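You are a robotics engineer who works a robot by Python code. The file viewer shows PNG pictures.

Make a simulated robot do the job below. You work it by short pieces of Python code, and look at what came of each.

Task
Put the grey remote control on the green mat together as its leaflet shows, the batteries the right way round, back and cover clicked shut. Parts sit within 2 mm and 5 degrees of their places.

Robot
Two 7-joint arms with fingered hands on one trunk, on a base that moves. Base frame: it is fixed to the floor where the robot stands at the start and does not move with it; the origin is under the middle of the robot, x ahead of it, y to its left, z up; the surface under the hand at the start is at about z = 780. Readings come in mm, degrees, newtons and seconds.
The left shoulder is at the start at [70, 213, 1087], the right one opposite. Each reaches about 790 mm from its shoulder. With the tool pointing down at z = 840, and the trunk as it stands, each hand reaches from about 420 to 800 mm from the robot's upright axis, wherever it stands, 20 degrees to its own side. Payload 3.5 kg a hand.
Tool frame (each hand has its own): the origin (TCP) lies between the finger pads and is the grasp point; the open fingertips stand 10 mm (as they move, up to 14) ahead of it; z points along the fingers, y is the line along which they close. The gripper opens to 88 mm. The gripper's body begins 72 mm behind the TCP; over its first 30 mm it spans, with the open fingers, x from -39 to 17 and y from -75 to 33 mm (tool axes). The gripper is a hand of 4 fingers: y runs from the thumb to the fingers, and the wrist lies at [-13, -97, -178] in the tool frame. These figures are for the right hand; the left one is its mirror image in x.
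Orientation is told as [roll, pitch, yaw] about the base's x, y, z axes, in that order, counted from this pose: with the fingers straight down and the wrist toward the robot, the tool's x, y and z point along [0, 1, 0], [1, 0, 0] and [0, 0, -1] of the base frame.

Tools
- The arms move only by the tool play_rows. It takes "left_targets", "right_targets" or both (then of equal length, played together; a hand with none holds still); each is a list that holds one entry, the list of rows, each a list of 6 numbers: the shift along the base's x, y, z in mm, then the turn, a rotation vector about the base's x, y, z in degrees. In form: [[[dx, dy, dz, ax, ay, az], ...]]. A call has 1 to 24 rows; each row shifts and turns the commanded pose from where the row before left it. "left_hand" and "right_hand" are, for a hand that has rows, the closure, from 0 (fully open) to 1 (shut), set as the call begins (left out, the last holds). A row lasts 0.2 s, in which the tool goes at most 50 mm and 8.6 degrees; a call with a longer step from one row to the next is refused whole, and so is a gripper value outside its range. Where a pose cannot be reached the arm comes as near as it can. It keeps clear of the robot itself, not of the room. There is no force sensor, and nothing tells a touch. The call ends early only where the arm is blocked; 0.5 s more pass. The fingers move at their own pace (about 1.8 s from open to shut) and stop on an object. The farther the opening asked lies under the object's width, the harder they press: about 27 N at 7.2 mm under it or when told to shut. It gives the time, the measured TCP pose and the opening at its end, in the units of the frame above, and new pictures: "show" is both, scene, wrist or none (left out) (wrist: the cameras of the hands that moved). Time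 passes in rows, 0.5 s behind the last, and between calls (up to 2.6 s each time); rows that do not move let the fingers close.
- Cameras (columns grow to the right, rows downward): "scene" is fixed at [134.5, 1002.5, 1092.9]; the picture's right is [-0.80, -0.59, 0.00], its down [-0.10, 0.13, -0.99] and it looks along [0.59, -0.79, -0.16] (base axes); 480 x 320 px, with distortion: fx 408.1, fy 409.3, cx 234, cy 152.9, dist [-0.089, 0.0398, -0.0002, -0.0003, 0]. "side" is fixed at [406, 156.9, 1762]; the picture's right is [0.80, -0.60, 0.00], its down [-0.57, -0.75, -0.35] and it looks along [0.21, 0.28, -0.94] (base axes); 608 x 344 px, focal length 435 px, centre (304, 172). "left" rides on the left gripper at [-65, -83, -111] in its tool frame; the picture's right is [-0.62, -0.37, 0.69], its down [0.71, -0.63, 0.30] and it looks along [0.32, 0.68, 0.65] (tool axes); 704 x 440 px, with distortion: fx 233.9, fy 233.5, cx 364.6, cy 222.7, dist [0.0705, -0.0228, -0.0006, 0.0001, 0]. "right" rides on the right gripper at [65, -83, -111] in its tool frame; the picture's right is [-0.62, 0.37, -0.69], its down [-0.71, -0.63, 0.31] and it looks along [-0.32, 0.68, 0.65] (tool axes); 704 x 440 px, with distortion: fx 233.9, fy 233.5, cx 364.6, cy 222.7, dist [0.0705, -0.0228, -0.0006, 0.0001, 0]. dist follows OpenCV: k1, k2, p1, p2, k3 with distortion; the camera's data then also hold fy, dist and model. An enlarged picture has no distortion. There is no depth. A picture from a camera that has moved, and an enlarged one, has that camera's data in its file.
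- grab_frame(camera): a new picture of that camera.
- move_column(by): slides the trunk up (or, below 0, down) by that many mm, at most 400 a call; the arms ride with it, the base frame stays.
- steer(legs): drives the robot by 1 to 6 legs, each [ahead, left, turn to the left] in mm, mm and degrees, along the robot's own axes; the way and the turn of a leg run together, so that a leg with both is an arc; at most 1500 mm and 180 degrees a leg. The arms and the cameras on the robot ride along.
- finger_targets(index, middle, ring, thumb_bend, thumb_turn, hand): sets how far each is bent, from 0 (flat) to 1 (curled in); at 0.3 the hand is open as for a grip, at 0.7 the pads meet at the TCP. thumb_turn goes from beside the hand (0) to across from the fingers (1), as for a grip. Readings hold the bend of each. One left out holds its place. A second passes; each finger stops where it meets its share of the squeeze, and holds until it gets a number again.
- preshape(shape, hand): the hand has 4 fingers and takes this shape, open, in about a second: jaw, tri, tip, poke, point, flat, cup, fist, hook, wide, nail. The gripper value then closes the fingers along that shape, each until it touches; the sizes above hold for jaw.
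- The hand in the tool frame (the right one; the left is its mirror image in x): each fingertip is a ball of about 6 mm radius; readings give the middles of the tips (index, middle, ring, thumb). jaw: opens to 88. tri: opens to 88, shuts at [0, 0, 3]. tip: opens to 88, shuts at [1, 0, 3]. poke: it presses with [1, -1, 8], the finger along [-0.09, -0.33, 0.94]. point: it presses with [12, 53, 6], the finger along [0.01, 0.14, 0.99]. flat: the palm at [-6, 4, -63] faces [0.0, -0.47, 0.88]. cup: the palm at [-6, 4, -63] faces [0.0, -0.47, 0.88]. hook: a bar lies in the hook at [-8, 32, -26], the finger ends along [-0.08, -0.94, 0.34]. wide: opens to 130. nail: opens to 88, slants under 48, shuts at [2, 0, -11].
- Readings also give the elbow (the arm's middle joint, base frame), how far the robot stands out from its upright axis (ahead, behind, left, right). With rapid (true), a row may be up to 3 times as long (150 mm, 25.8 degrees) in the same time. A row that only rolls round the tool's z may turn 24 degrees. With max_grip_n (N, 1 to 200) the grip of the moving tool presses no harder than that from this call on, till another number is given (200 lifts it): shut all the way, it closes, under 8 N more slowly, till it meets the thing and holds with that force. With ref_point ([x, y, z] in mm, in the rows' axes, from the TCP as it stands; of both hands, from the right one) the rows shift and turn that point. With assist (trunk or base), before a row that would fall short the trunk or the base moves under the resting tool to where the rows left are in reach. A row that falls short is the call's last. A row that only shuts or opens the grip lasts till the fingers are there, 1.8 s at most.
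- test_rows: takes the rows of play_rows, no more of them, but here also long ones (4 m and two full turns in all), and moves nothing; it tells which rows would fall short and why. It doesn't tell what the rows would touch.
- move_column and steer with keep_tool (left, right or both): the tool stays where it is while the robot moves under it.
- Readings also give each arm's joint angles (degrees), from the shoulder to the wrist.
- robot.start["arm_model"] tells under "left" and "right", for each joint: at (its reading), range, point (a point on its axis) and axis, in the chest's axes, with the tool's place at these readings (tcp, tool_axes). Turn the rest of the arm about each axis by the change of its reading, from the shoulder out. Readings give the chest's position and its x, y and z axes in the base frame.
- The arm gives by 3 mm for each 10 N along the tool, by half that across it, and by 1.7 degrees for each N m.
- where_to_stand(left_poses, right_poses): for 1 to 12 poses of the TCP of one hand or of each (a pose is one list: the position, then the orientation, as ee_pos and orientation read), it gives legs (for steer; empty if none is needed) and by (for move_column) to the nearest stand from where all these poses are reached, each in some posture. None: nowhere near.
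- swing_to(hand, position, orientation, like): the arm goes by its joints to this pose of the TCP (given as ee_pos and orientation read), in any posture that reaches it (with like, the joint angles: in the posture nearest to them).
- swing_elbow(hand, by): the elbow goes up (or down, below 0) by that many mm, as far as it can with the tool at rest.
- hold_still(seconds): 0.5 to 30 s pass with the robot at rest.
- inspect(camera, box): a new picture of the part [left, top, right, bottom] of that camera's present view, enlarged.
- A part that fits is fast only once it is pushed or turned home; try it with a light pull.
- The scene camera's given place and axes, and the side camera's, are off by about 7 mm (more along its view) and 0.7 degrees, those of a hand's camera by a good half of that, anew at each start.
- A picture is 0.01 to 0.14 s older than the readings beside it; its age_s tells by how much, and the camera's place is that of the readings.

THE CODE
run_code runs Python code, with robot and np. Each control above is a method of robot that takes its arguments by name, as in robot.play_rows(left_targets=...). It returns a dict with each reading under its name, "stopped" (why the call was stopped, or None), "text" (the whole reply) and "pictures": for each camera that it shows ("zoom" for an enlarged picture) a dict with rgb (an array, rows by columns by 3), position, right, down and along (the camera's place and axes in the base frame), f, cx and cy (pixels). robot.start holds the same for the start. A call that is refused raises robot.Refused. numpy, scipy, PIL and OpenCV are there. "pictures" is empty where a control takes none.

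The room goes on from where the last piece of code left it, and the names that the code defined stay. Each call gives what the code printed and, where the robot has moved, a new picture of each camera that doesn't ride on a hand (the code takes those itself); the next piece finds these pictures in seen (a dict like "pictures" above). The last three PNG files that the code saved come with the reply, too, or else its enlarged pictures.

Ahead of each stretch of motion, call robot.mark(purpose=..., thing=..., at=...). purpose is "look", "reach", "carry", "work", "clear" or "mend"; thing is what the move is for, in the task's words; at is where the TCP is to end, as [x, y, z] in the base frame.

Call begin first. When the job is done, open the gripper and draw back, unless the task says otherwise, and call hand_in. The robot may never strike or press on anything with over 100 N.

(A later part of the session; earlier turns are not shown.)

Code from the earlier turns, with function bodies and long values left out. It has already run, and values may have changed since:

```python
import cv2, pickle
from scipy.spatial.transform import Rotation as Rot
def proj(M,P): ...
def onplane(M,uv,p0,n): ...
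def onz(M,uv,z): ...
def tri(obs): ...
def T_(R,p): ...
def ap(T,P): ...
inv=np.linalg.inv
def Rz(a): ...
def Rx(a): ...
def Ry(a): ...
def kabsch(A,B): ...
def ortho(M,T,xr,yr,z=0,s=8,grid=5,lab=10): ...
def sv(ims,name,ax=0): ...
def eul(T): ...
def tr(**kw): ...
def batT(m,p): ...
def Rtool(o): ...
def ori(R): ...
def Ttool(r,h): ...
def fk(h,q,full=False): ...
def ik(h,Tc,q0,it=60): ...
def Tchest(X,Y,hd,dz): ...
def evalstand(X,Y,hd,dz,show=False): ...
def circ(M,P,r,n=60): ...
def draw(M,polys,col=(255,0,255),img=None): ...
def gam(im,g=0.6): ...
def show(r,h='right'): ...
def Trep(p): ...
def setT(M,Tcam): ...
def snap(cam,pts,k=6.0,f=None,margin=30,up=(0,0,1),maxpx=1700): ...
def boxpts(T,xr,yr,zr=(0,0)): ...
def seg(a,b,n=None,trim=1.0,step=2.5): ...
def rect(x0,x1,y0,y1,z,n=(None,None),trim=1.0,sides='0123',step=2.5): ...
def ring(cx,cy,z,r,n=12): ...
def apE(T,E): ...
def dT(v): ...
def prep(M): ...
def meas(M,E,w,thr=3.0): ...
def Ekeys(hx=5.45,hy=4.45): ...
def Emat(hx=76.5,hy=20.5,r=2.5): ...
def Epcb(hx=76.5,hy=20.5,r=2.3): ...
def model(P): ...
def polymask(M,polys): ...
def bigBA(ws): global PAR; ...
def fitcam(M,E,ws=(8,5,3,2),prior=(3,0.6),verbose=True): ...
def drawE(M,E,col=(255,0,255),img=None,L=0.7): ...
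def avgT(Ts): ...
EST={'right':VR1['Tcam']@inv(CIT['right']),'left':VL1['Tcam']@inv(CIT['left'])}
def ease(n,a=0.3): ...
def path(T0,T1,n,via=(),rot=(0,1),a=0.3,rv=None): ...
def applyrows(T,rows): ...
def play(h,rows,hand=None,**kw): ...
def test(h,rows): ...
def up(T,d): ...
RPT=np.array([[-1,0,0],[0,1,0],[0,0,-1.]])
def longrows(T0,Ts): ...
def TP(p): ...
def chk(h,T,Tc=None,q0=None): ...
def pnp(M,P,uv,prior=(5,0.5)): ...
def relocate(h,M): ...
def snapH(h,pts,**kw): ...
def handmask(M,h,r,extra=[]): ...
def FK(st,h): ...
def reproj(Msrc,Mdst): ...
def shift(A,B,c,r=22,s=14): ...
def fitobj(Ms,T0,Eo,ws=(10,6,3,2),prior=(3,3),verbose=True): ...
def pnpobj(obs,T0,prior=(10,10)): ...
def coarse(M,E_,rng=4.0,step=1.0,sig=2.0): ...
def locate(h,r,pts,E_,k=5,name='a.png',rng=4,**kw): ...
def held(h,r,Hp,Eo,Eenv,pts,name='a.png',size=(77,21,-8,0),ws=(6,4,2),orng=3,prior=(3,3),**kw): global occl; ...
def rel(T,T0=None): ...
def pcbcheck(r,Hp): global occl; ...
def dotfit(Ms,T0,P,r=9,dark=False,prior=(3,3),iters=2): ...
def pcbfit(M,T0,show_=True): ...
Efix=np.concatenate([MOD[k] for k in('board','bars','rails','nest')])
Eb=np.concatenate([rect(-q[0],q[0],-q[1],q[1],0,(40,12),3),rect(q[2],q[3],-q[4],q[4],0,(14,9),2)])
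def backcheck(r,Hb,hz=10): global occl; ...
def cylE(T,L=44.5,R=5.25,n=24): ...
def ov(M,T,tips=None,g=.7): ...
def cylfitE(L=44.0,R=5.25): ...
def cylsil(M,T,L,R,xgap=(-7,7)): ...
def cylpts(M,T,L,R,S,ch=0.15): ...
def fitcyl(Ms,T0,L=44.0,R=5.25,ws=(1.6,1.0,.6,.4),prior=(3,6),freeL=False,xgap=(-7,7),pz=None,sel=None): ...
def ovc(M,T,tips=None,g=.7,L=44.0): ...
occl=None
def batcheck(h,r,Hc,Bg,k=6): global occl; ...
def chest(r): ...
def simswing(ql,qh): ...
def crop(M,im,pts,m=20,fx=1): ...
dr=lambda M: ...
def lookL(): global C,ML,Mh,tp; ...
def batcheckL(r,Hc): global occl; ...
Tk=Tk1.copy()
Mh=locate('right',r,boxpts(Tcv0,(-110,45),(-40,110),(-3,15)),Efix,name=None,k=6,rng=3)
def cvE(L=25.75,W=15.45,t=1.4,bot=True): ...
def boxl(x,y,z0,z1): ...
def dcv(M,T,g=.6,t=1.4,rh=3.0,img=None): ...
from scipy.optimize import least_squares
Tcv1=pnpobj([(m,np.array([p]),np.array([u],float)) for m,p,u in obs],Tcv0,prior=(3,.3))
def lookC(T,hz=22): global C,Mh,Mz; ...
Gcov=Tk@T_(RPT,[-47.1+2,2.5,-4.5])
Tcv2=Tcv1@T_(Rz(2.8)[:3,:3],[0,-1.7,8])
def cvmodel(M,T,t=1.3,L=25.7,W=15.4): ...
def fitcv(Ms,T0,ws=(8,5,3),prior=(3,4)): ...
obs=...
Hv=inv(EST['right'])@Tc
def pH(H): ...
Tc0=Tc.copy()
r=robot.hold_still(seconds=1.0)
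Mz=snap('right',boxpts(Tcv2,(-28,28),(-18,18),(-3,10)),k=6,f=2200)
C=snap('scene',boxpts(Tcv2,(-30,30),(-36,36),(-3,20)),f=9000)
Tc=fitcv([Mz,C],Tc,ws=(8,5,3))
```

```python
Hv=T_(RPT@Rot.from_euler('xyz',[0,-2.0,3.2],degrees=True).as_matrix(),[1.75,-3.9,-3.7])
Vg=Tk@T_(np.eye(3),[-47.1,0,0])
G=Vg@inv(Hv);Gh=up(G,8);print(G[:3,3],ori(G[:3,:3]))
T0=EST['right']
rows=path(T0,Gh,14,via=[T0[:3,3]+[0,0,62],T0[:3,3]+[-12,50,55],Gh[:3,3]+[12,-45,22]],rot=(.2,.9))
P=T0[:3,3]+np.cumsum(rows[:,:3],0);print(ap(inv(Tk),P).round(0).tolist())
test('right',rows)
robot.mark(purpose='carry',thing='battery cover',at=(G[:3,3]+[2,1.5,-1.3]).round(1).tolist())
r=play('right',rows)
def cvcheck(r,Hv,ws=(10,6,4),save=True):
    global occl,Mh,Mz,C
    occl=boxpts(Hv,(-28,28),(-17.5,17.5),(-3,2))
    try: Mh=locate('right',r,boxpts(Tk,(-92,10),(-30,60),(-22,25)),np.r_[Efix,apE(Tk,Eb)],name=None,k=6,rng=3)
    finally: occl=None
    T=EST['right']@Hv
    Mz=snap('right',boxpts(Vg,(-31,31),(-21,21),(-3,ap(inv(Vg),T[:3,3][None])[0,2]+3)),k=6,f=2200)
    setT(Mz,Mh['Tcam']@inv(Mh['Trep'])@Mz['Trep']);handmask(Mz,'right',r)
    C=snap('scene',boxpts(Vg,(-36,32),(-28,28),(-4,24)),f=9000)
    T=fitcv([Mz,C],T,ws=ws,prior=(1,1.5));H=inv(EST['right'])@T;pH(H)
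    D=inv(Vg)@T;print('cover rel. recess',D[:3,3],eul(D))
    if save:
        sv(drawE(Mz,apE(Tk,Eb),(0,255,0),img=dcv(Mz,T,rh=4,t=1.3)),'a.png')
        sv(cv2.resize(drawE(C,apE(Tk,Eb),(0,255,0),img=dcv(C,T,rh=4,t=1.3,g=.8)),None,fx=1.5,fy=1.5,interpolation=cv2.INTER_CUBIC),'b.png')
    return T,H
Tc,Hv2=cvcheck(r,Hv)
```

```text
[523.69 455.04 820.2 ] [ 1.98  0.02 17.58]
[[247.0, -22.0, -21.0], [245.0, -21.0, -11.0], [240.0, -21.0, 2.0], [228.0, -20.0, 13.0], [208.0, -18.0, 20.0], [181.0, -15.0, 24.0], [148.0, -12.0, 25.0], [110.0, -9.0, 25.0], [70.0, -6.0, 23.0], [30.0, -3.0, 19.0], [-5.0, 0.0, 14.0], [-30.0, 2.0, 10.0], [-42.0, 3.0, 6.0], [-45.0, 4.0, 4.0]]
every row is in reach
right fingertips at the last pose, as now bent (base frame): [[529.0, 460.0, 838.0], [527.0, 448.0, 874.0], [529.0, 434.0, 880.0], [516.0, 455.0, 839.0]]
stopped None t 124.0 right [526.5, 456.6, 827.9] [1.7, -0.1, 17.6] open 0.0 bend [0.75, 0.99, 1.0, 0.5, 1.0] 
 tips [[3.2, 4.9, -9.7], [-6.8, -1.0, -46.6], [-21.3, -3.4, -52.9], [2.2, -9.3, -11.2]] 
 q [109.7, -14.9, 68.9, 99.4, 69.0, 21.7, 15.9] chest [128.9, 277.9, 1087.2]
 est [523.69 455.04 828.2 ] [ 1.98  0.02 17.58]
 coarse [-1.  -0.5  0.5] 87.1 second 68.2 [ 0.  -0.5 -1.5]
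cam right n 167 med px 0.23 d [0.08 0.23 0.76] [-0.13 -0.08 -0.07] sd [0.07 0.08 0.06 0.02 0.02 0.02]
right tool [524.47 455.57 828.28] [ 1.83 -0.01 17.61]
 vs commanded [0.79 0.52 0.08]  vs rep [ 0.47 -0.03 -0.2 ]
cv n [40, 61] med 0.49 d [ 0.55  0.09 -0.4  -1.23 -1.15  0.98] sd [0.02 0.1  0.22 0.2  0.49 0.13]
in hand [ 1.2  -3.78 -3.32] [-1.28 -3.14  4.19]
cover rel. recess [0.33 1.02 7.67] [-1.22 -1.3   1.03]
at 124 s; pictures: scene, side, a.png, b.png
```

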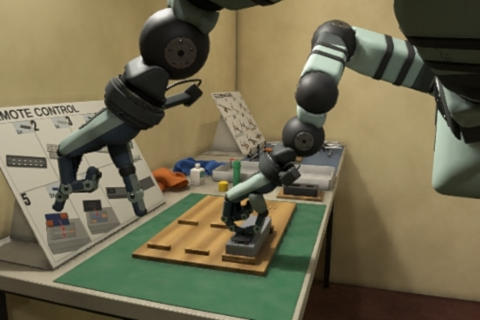

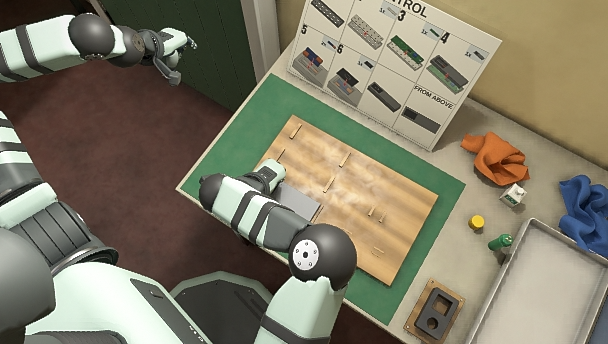

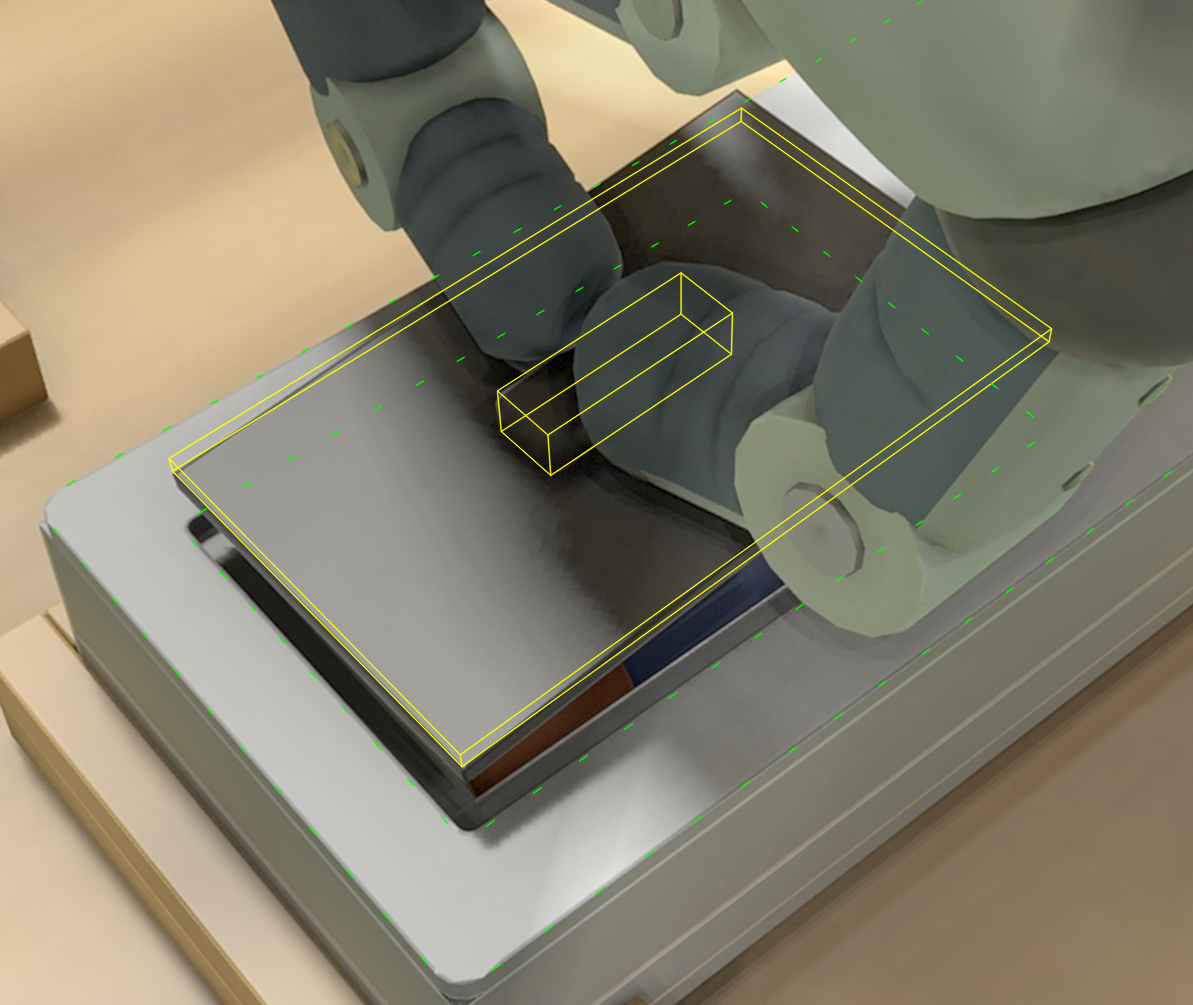

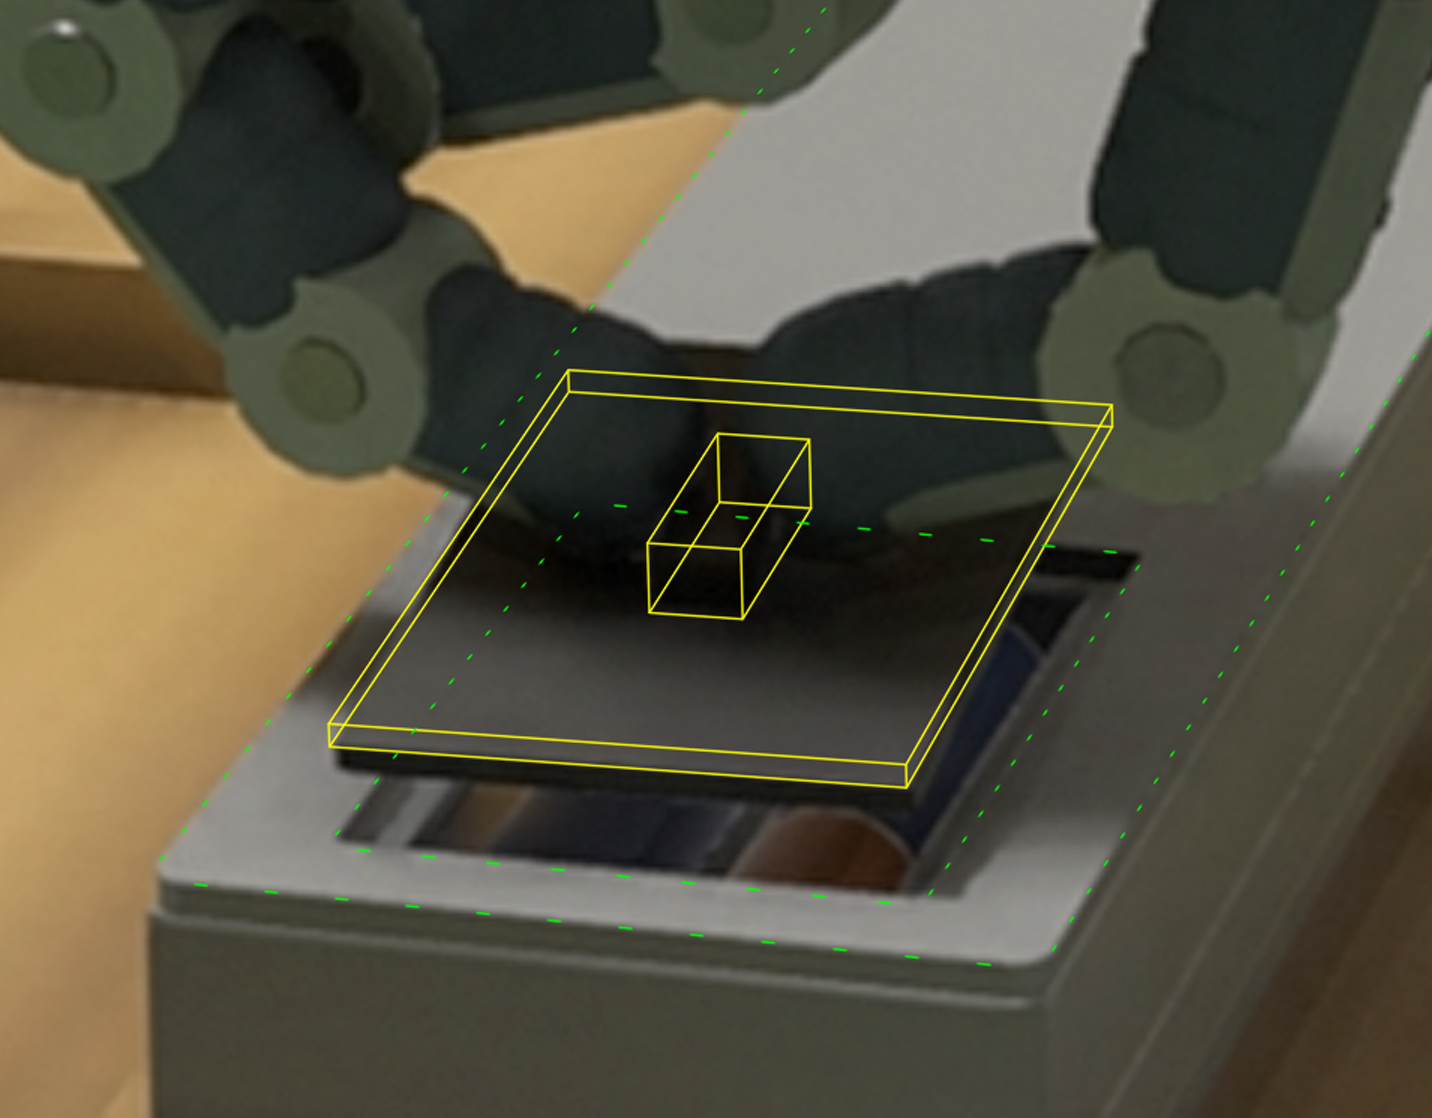

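```python
obs=[(Mz,[-25.7,15.4,-1.3],(175,484)),(Mz,[-25.7,-15.4,0],(465,770)),(Mz,[25.7,15.4,0],(737,90)),(C,[-25.7,15.4,0],(335/1.5,746/1.5)),(C,[-25.7,15.4,-1.3],(336/1.5,769/1.5)),(C,[-25.7,-15.4,0],(912/1.5,786/1.5))]
Tc=pnpobj([(m,np.array([p]),np.array([u],float)) for m,p,u in obs],Tc,prior=(5,10))
D=inv(Vg)@Tc;print(D[:3,3],eul(D))
Tc=fitcv([Mz,C],Tc,ws=(4,3),prior=(1,2));D=inv(Vg)@Tc;print(D[:3,3],eul(D));Hv2=inv(EST['right'])@Tc;pH(Hv2)
def showcv(T):
    sv(drawE(Mz,apE(Tk,Eb),(0,255,0),img=drawE(Mz,apE(T,cvmodel(Mz,T)),(255,255,0),img=gam(Mz['rgb'],.6))),'a.png')
    sv(cv2.resize(drawE(C,apE(Tk,Eb),(0,255,0),img=drawE(C,apE(T,cvmodel(C,T)),(255,255,0),img=gam(C['rgb'],.55))),None,fx=1.5,fy=1.5,interpolation=cv2.INTER_CUBIC),'b.png')
showcv(Tc)
```

```text
pnpobj [-0.24 -0.1   0.37  0.36 -3.38  0.49] 1.8504624427043836
[0.09 0.93 8.03] [-0.89 -4.67  1.58]
cv n [49, 61] med 0.38 d [-0.14 -0.2   0.04  0.61 -0.53 -0.39] sd [0.03 0.04 0.06 0.09 0.09 0.08]
[-0.05  0.73  8.06] [-0.24 -5.2   1.19]
in hand [ 1.58 -4.1  -3.7 ] [-0.31 -7.04  4.36]
at 124 s; pictures: a.png, b.png
```

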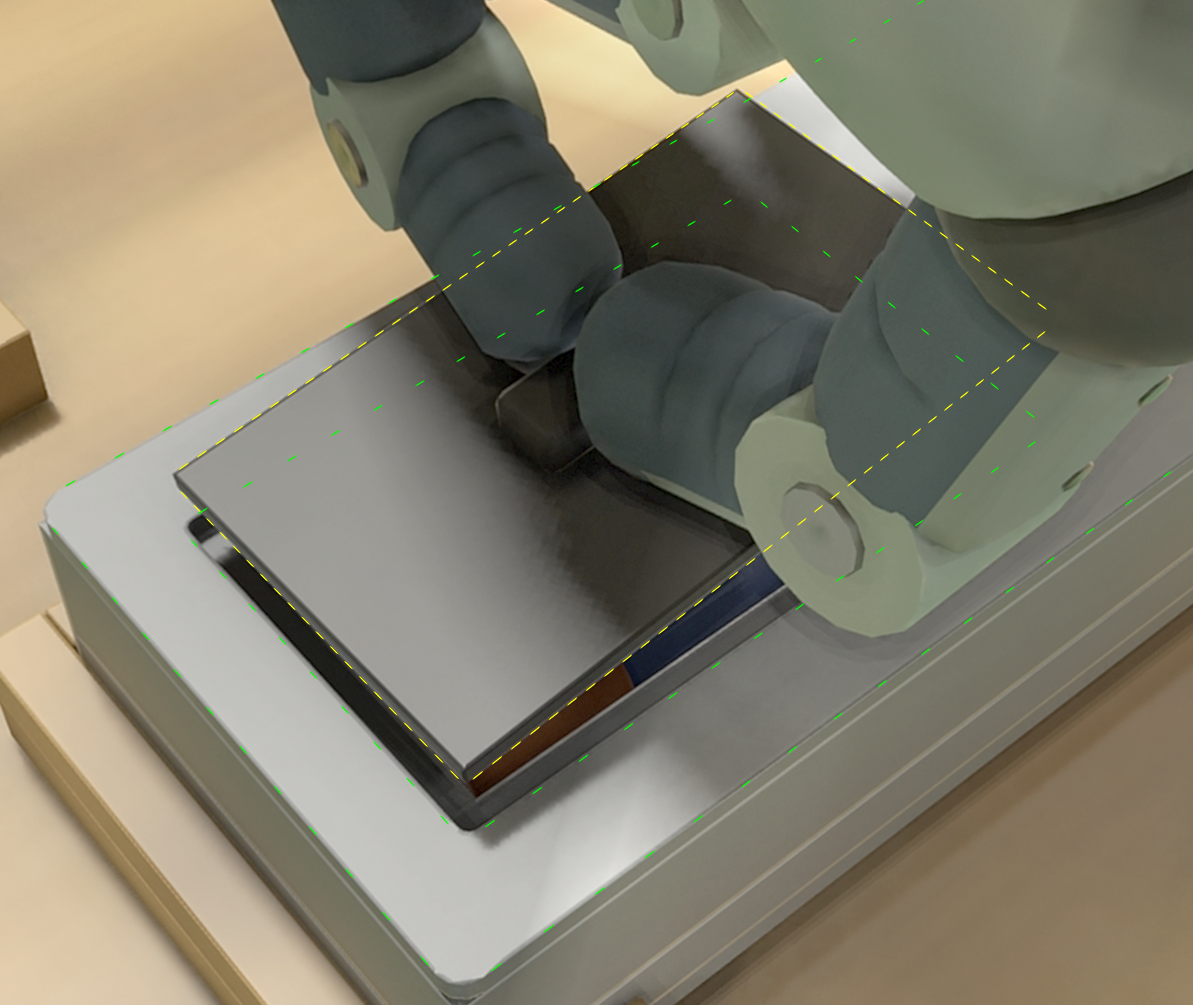

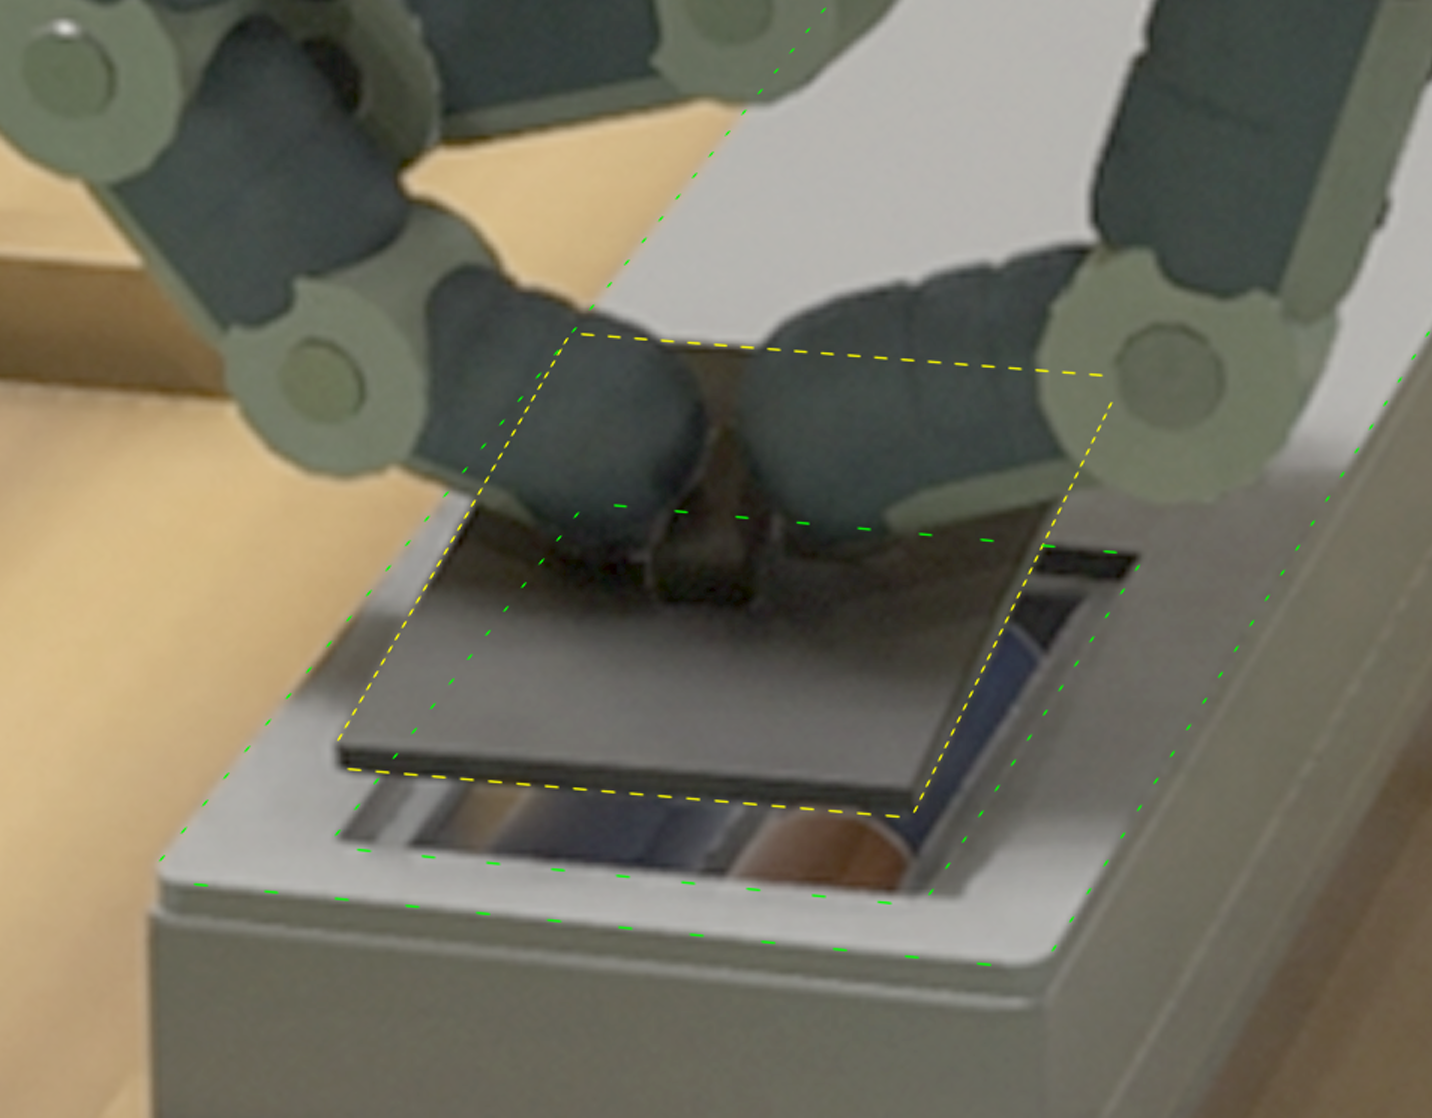

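```python
def corr(Tc,dx,dy,dz,dyaw):
    G=EST['right'].copy();R=Rz(dyaw)[:3,:3]
    G[:3,3]=Tc[:3,3]+R@(G[:3,3]-Tc[:3,3])+Vg[:3,:3]@np.array([dx,dy,dz]);G[:3,:3]=R@G[:3,:3];return G
G=corr(Tc,0.2,-0.73,-3.7,-1.2)
r=play('right',path(EST['right'],G,3))
Tc,Hv2=cvcheck(r,Hv2,ws=(12,7,4,3),save=False);showcv(Tc)
```

```text
stopped None t 125.0 right [526.1, 455.8, 824.4] [1.7, 0.2, 16.2] open 0.0 bend [0.75, 0.99, 1.0, 0.5, 1.0] 
 tips [[3.2, 4.9, -9.7], [-6.8, -1.0, -46.6], [-21.3, -3.4, -52.9], [2.2, -9.3, -11.2]] 
 q [109.3, -15.7, 68.6, 98.6, 69.7, 21.5, 17.3] chest [129.0, 278.0, 1087.2]
 est [523.86 455.03 824.58] [ 1.83 -0.01 16.41]
 coarse [ 0.   0.5 -0.5] 85.0 second 67.6 [-2.   0.5  1.5]
cam right n 165 med px 0.16 d [ 0.35  0.12 -0.14] [-0.06 -0.05 -0.03] sd [0.06 0.06 0.05 0.02 0.02 0.02]
right tool [524.06 454.57 824.83] [ 1.73  0.21 16.29]
 vs commanded [ 0.19 -0.46  0.25]  vs rep [-0.77 -1.69  1.18]
cv n [48, 58] med 0.58 d [ 0.34  0.65 -0.88  0.33 -1.05  0.2 ] sd [0.02 0.04 0.03 0.11 0.07 0.09]
in hand [ 1.18 -3.42 -2.86] [-0.01 -8.1   4.57]
cover rel. recess [1.06 0.68 3.78] [-0.17 -6.33  0.1 ]
at 125 s; pictures: scene, side, a.png, b.png
```

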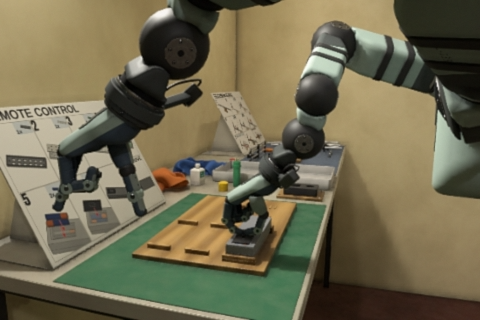

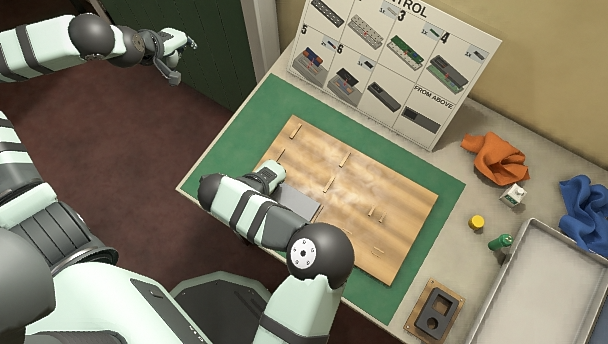

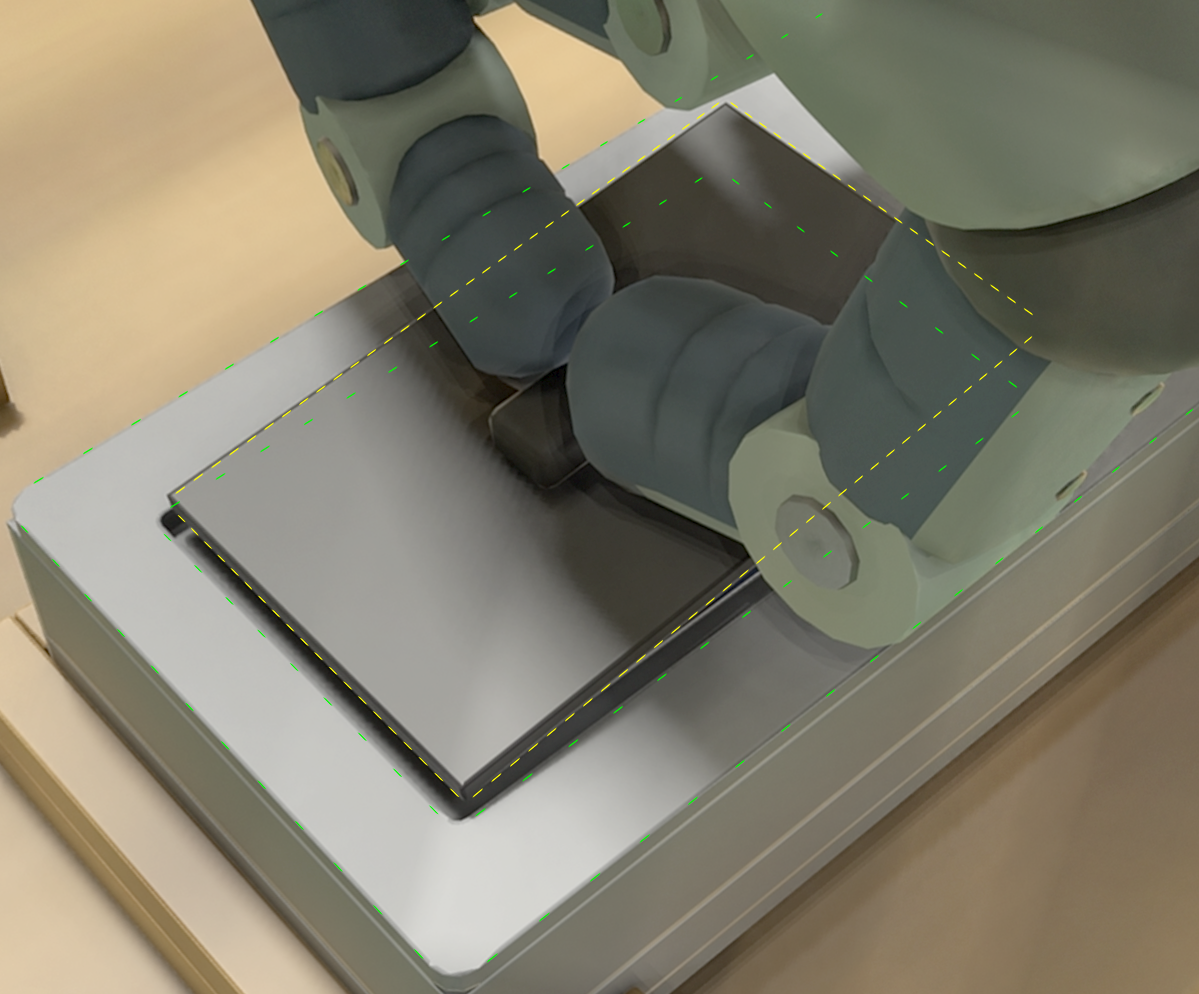

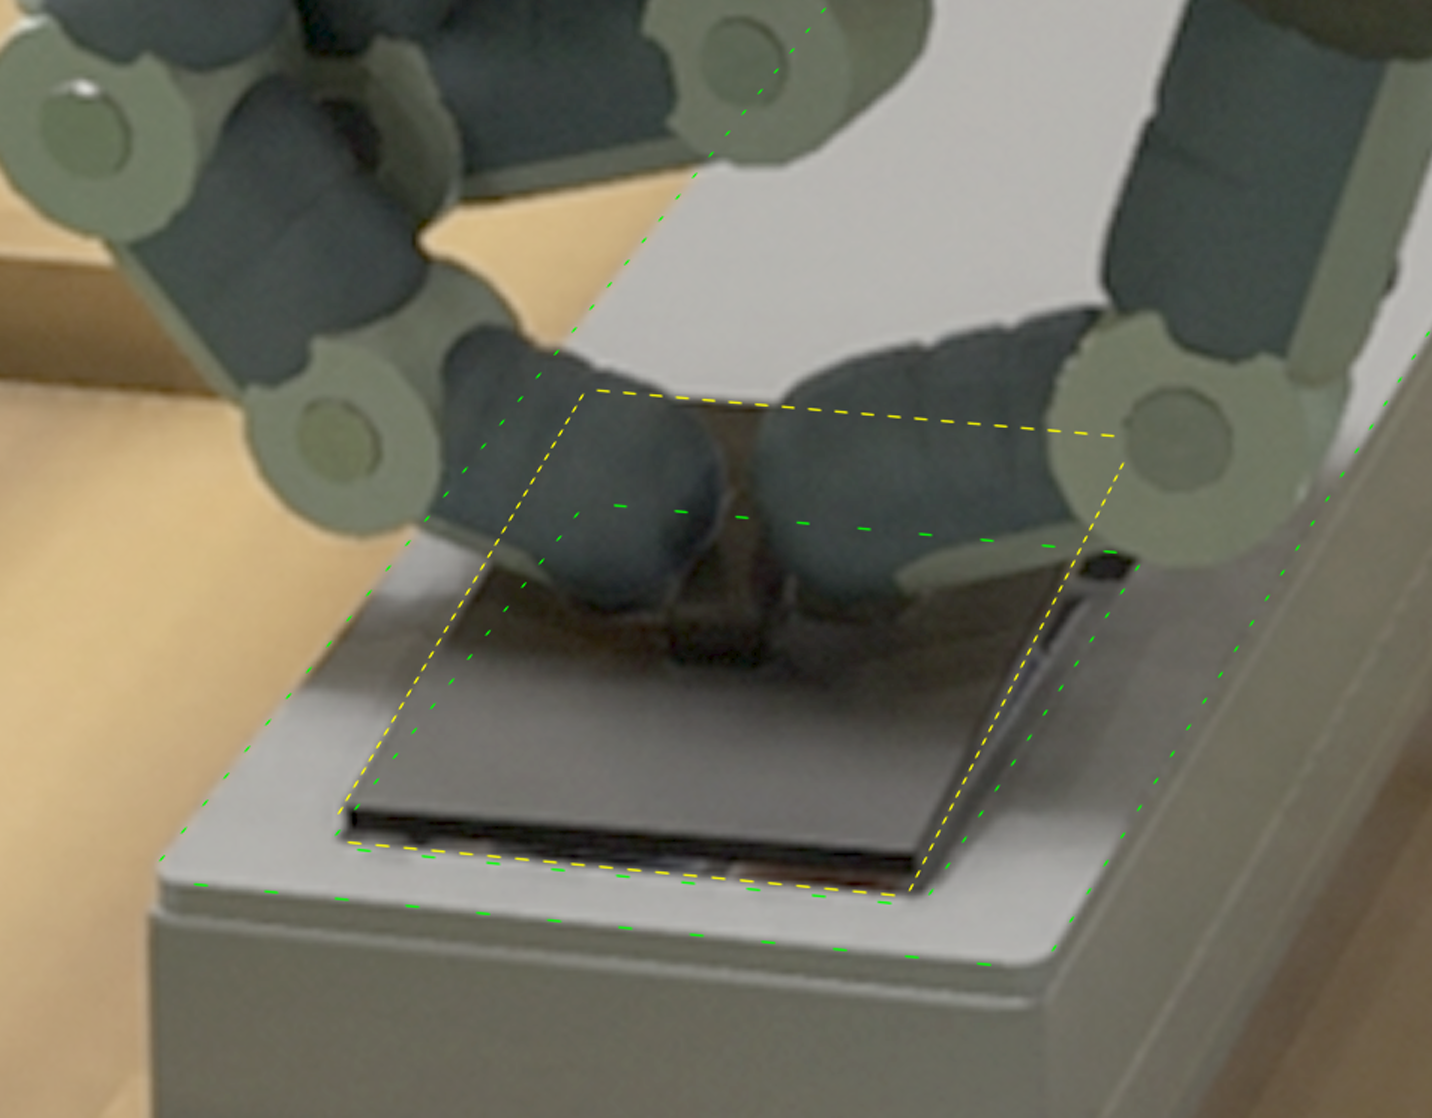

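```python
def cvmodel(M,T,t=1.3,L=25.7,W=15.4):
    c=ap(inv(T),M['Tcam'][:3,3][None])[0]
    if M['cam']=='scene': return rect(-L,L,-W,W,0,sides='123',step=1.5)
    return rect(-L,L,-W,W,0,sides='0123',step=1.5)
obs=[(Mz,[-25.7,15.4,0],(167,496)),(Mz,[-25.7,-15.4,0],(463,787)),(Mz,[25.7,15.4,0],(725,104)),(C,[-25.7,15.4,0],(349/1.5,805/1.5)),(C,[-25.7,-15.4,0],(915/1.5,853/1.5))]
Tc=pnpobj([(m,np.array([p]),np.array([u],float)) for m,p,u in obs],Tc,prior=(5,10))
D=inv(Vg)@Tc;print(D[:3,3],eul(D))
Tc=fitcv([Mz,C],Tc,ws=(3,3),prior=(.5,1));D=inv(Vg)@Tc;print(D[:3,3],eul(D));Hv2=inv(EST['right'])@Tc;pH(Hv2)
print(ap(D,np.array([[-25.7,15.4,-1.3],[-25.7,-15.4,-1.3],[25.7,15.4,-1.3],[25.7,-15.4,-1.3],[0,0,3.5]])).round(2))
showcv(Tc)
```

```text
pnpobj [-0.14 -0.44  0.64 -0.79  1.36  0.29] 3.4682279639386024
[0.84 0.24 4.4 ] [-0.98 -4.96  0.38]
cv n [48, 40] med 0.39 d [ 0.21  0.02 -0.06  0.44 -0.3  -0.28] sd [0.02 0.04 0.04 0.14 0.09 0.08]
[1.05 0.25 4.36] [-0.52 -5.27  0.1 ]
in hand [ 1.17 -3.84 -3.44] [-0.36 -7.04  4.57]
[[-24.43  15.6    0.57]
 [-24.4  -15.2    0.85]
 [ 26.75  15.69   5.29]
 [ 26.78 -15.11   5.57]
 [  0.73   0.29   7.85]]
at 125 s; pictures: a.png, b.png
```

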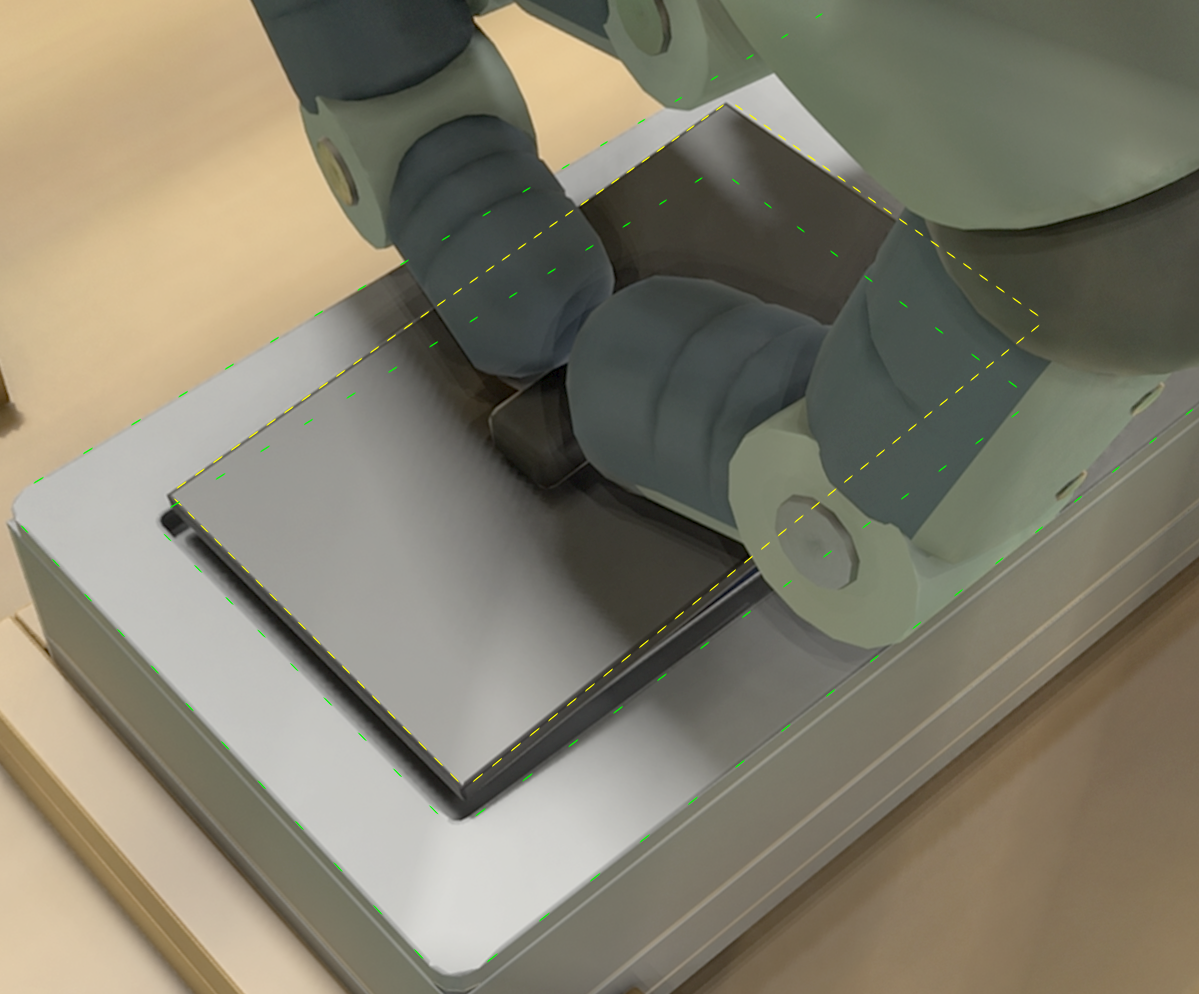

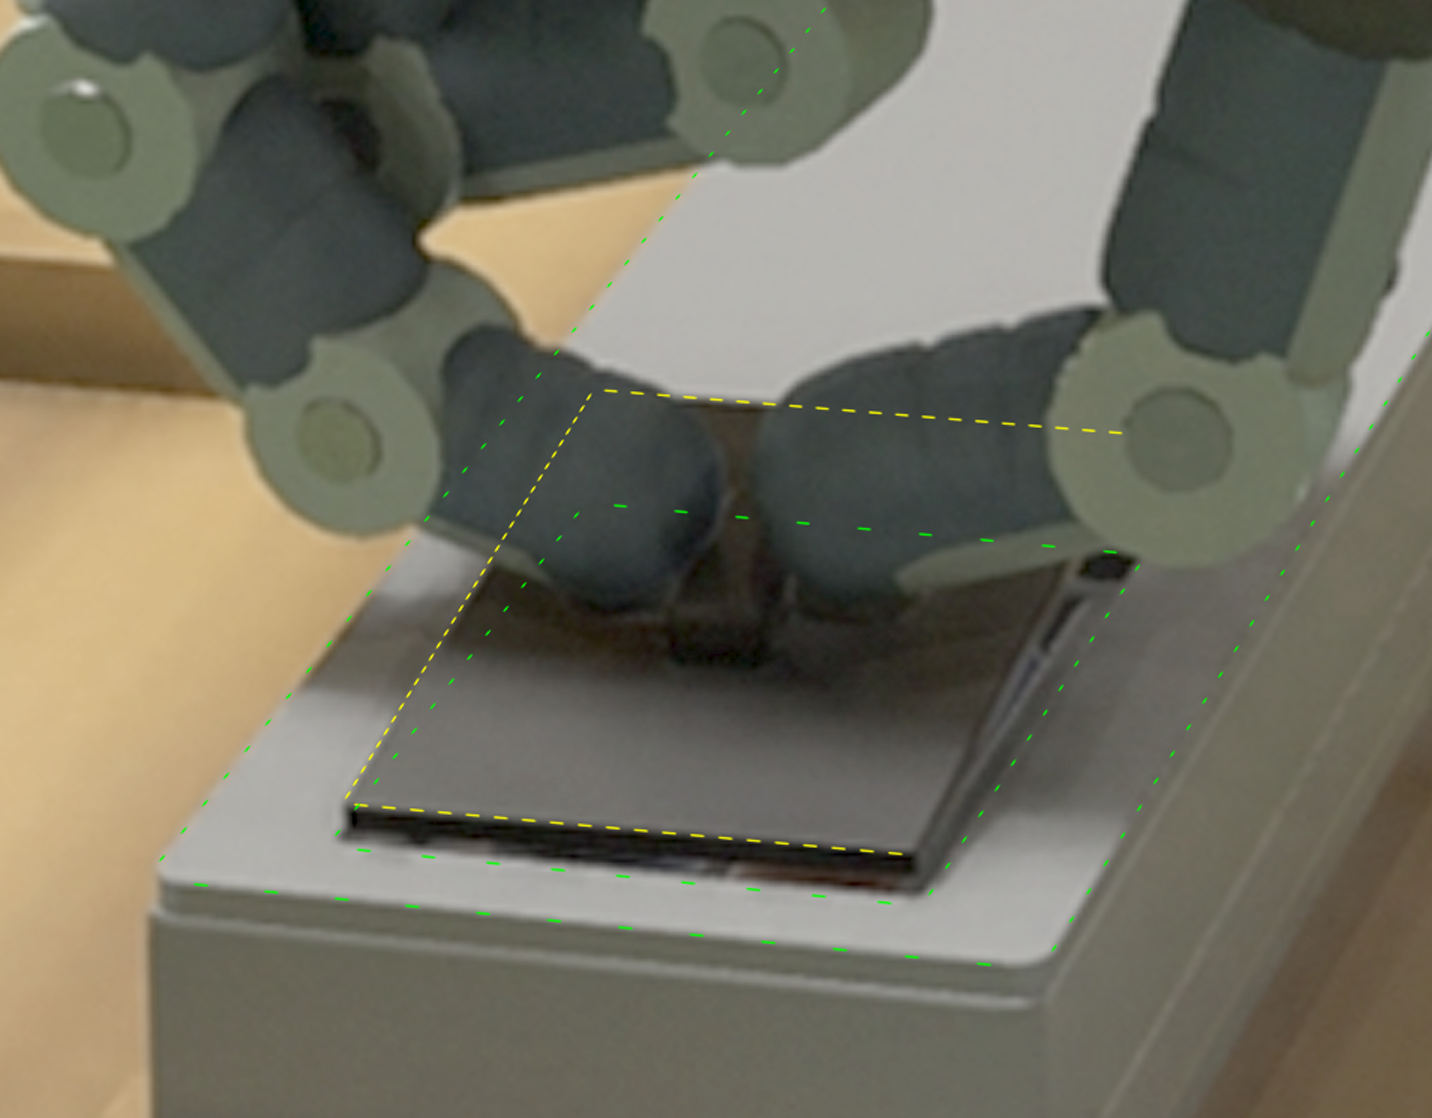

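```python
R_=Vg[:3,:3]
rows=np.array([np.r_[R_@np.array(v),0,0,0] for v in ([-0.4,-0.15,-0.8],[-0.3,-0.05,-1.5],[0,0,-1.4],[0,0,-0.9])])
r=play('right',rows)
Tp=Vg@T_(Ry(-0.5)[:3,:3],[0,0,0.1])
occl=boxpts(Hv2,(-28,28),(-17.5,17.5),(-3,2))
Mh=locate('right',r,boxpts(Tk,(-92,10),(-30,60),(-22,25)),np.r_[Efix,apE(Tk,Eb)],name=None,k=6,rng=3);occl=None
def views():
    global Mz,C
    Mz=snap('right',boxpts(Vg,(-31,31),(-21,21),(-3,6)),k=6,f=2400);setT(Mz,Mh['Tcam']@inv(Mh['Trep'])@Mz['Trep']);handmask(Mz,'right',r)
    C=snap('scene',boxpts(Vg,(-36,32),(-28,28),(-4,20)),f=9000)
    sv(gam(Mz['rgb'],.6),'a.png');sv(cv2.resize(gam(C['rgb'],.55),None,fx=1.5,fy=1.5,interpolation=cv2.INTER_CUBIC),'b.png')
views();print('tool in recess frame',ap(inv(Vg),EST['right'][:3,3][None]))
```

```text
stopped None t 126.1 right [525.4, 456.4, 819.4] [1.7, 0.1, 16.2] open 0.0 bend [0.75, 0.99, 1.0, 0.5, 1.0] 
 tips [[4.3, 4.5, -9.5], [-6.8, -1.0, -46.6], [-21.3, -3.4, -52.9], [2.2, -9.3, -11.2]] 
 q [108.8, -16.1, 68.0, 98.2, 69.4, 22.0, 17.4] chest [128.8, 277.6, 1087.2]
 est [523.63 455.16 820.23] [ 1.73  0.21 16.29]
 coarse [ 0.   0.  -0.5] 81.8 second 63.4 [ 1.   0.  -2.5]
cam right n 157 med px 0.2 d [0.03 0.29 0.75] [-0.12 -0.03 -0.13] sd [0.06 0.06 0.06 0.02 0.02 0.02]
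right tool [523.47 455.17 821.41] [ 1.73  0.14 16.26]
 vs commanded [-0.16  0.02  1.18]  vs rep [-1.37 -2.56  2.14]
tool in recess frame [[ 1.64  3.64 -2.56]]
at 126 s; pictures: scene, side, a.png, b.png
```

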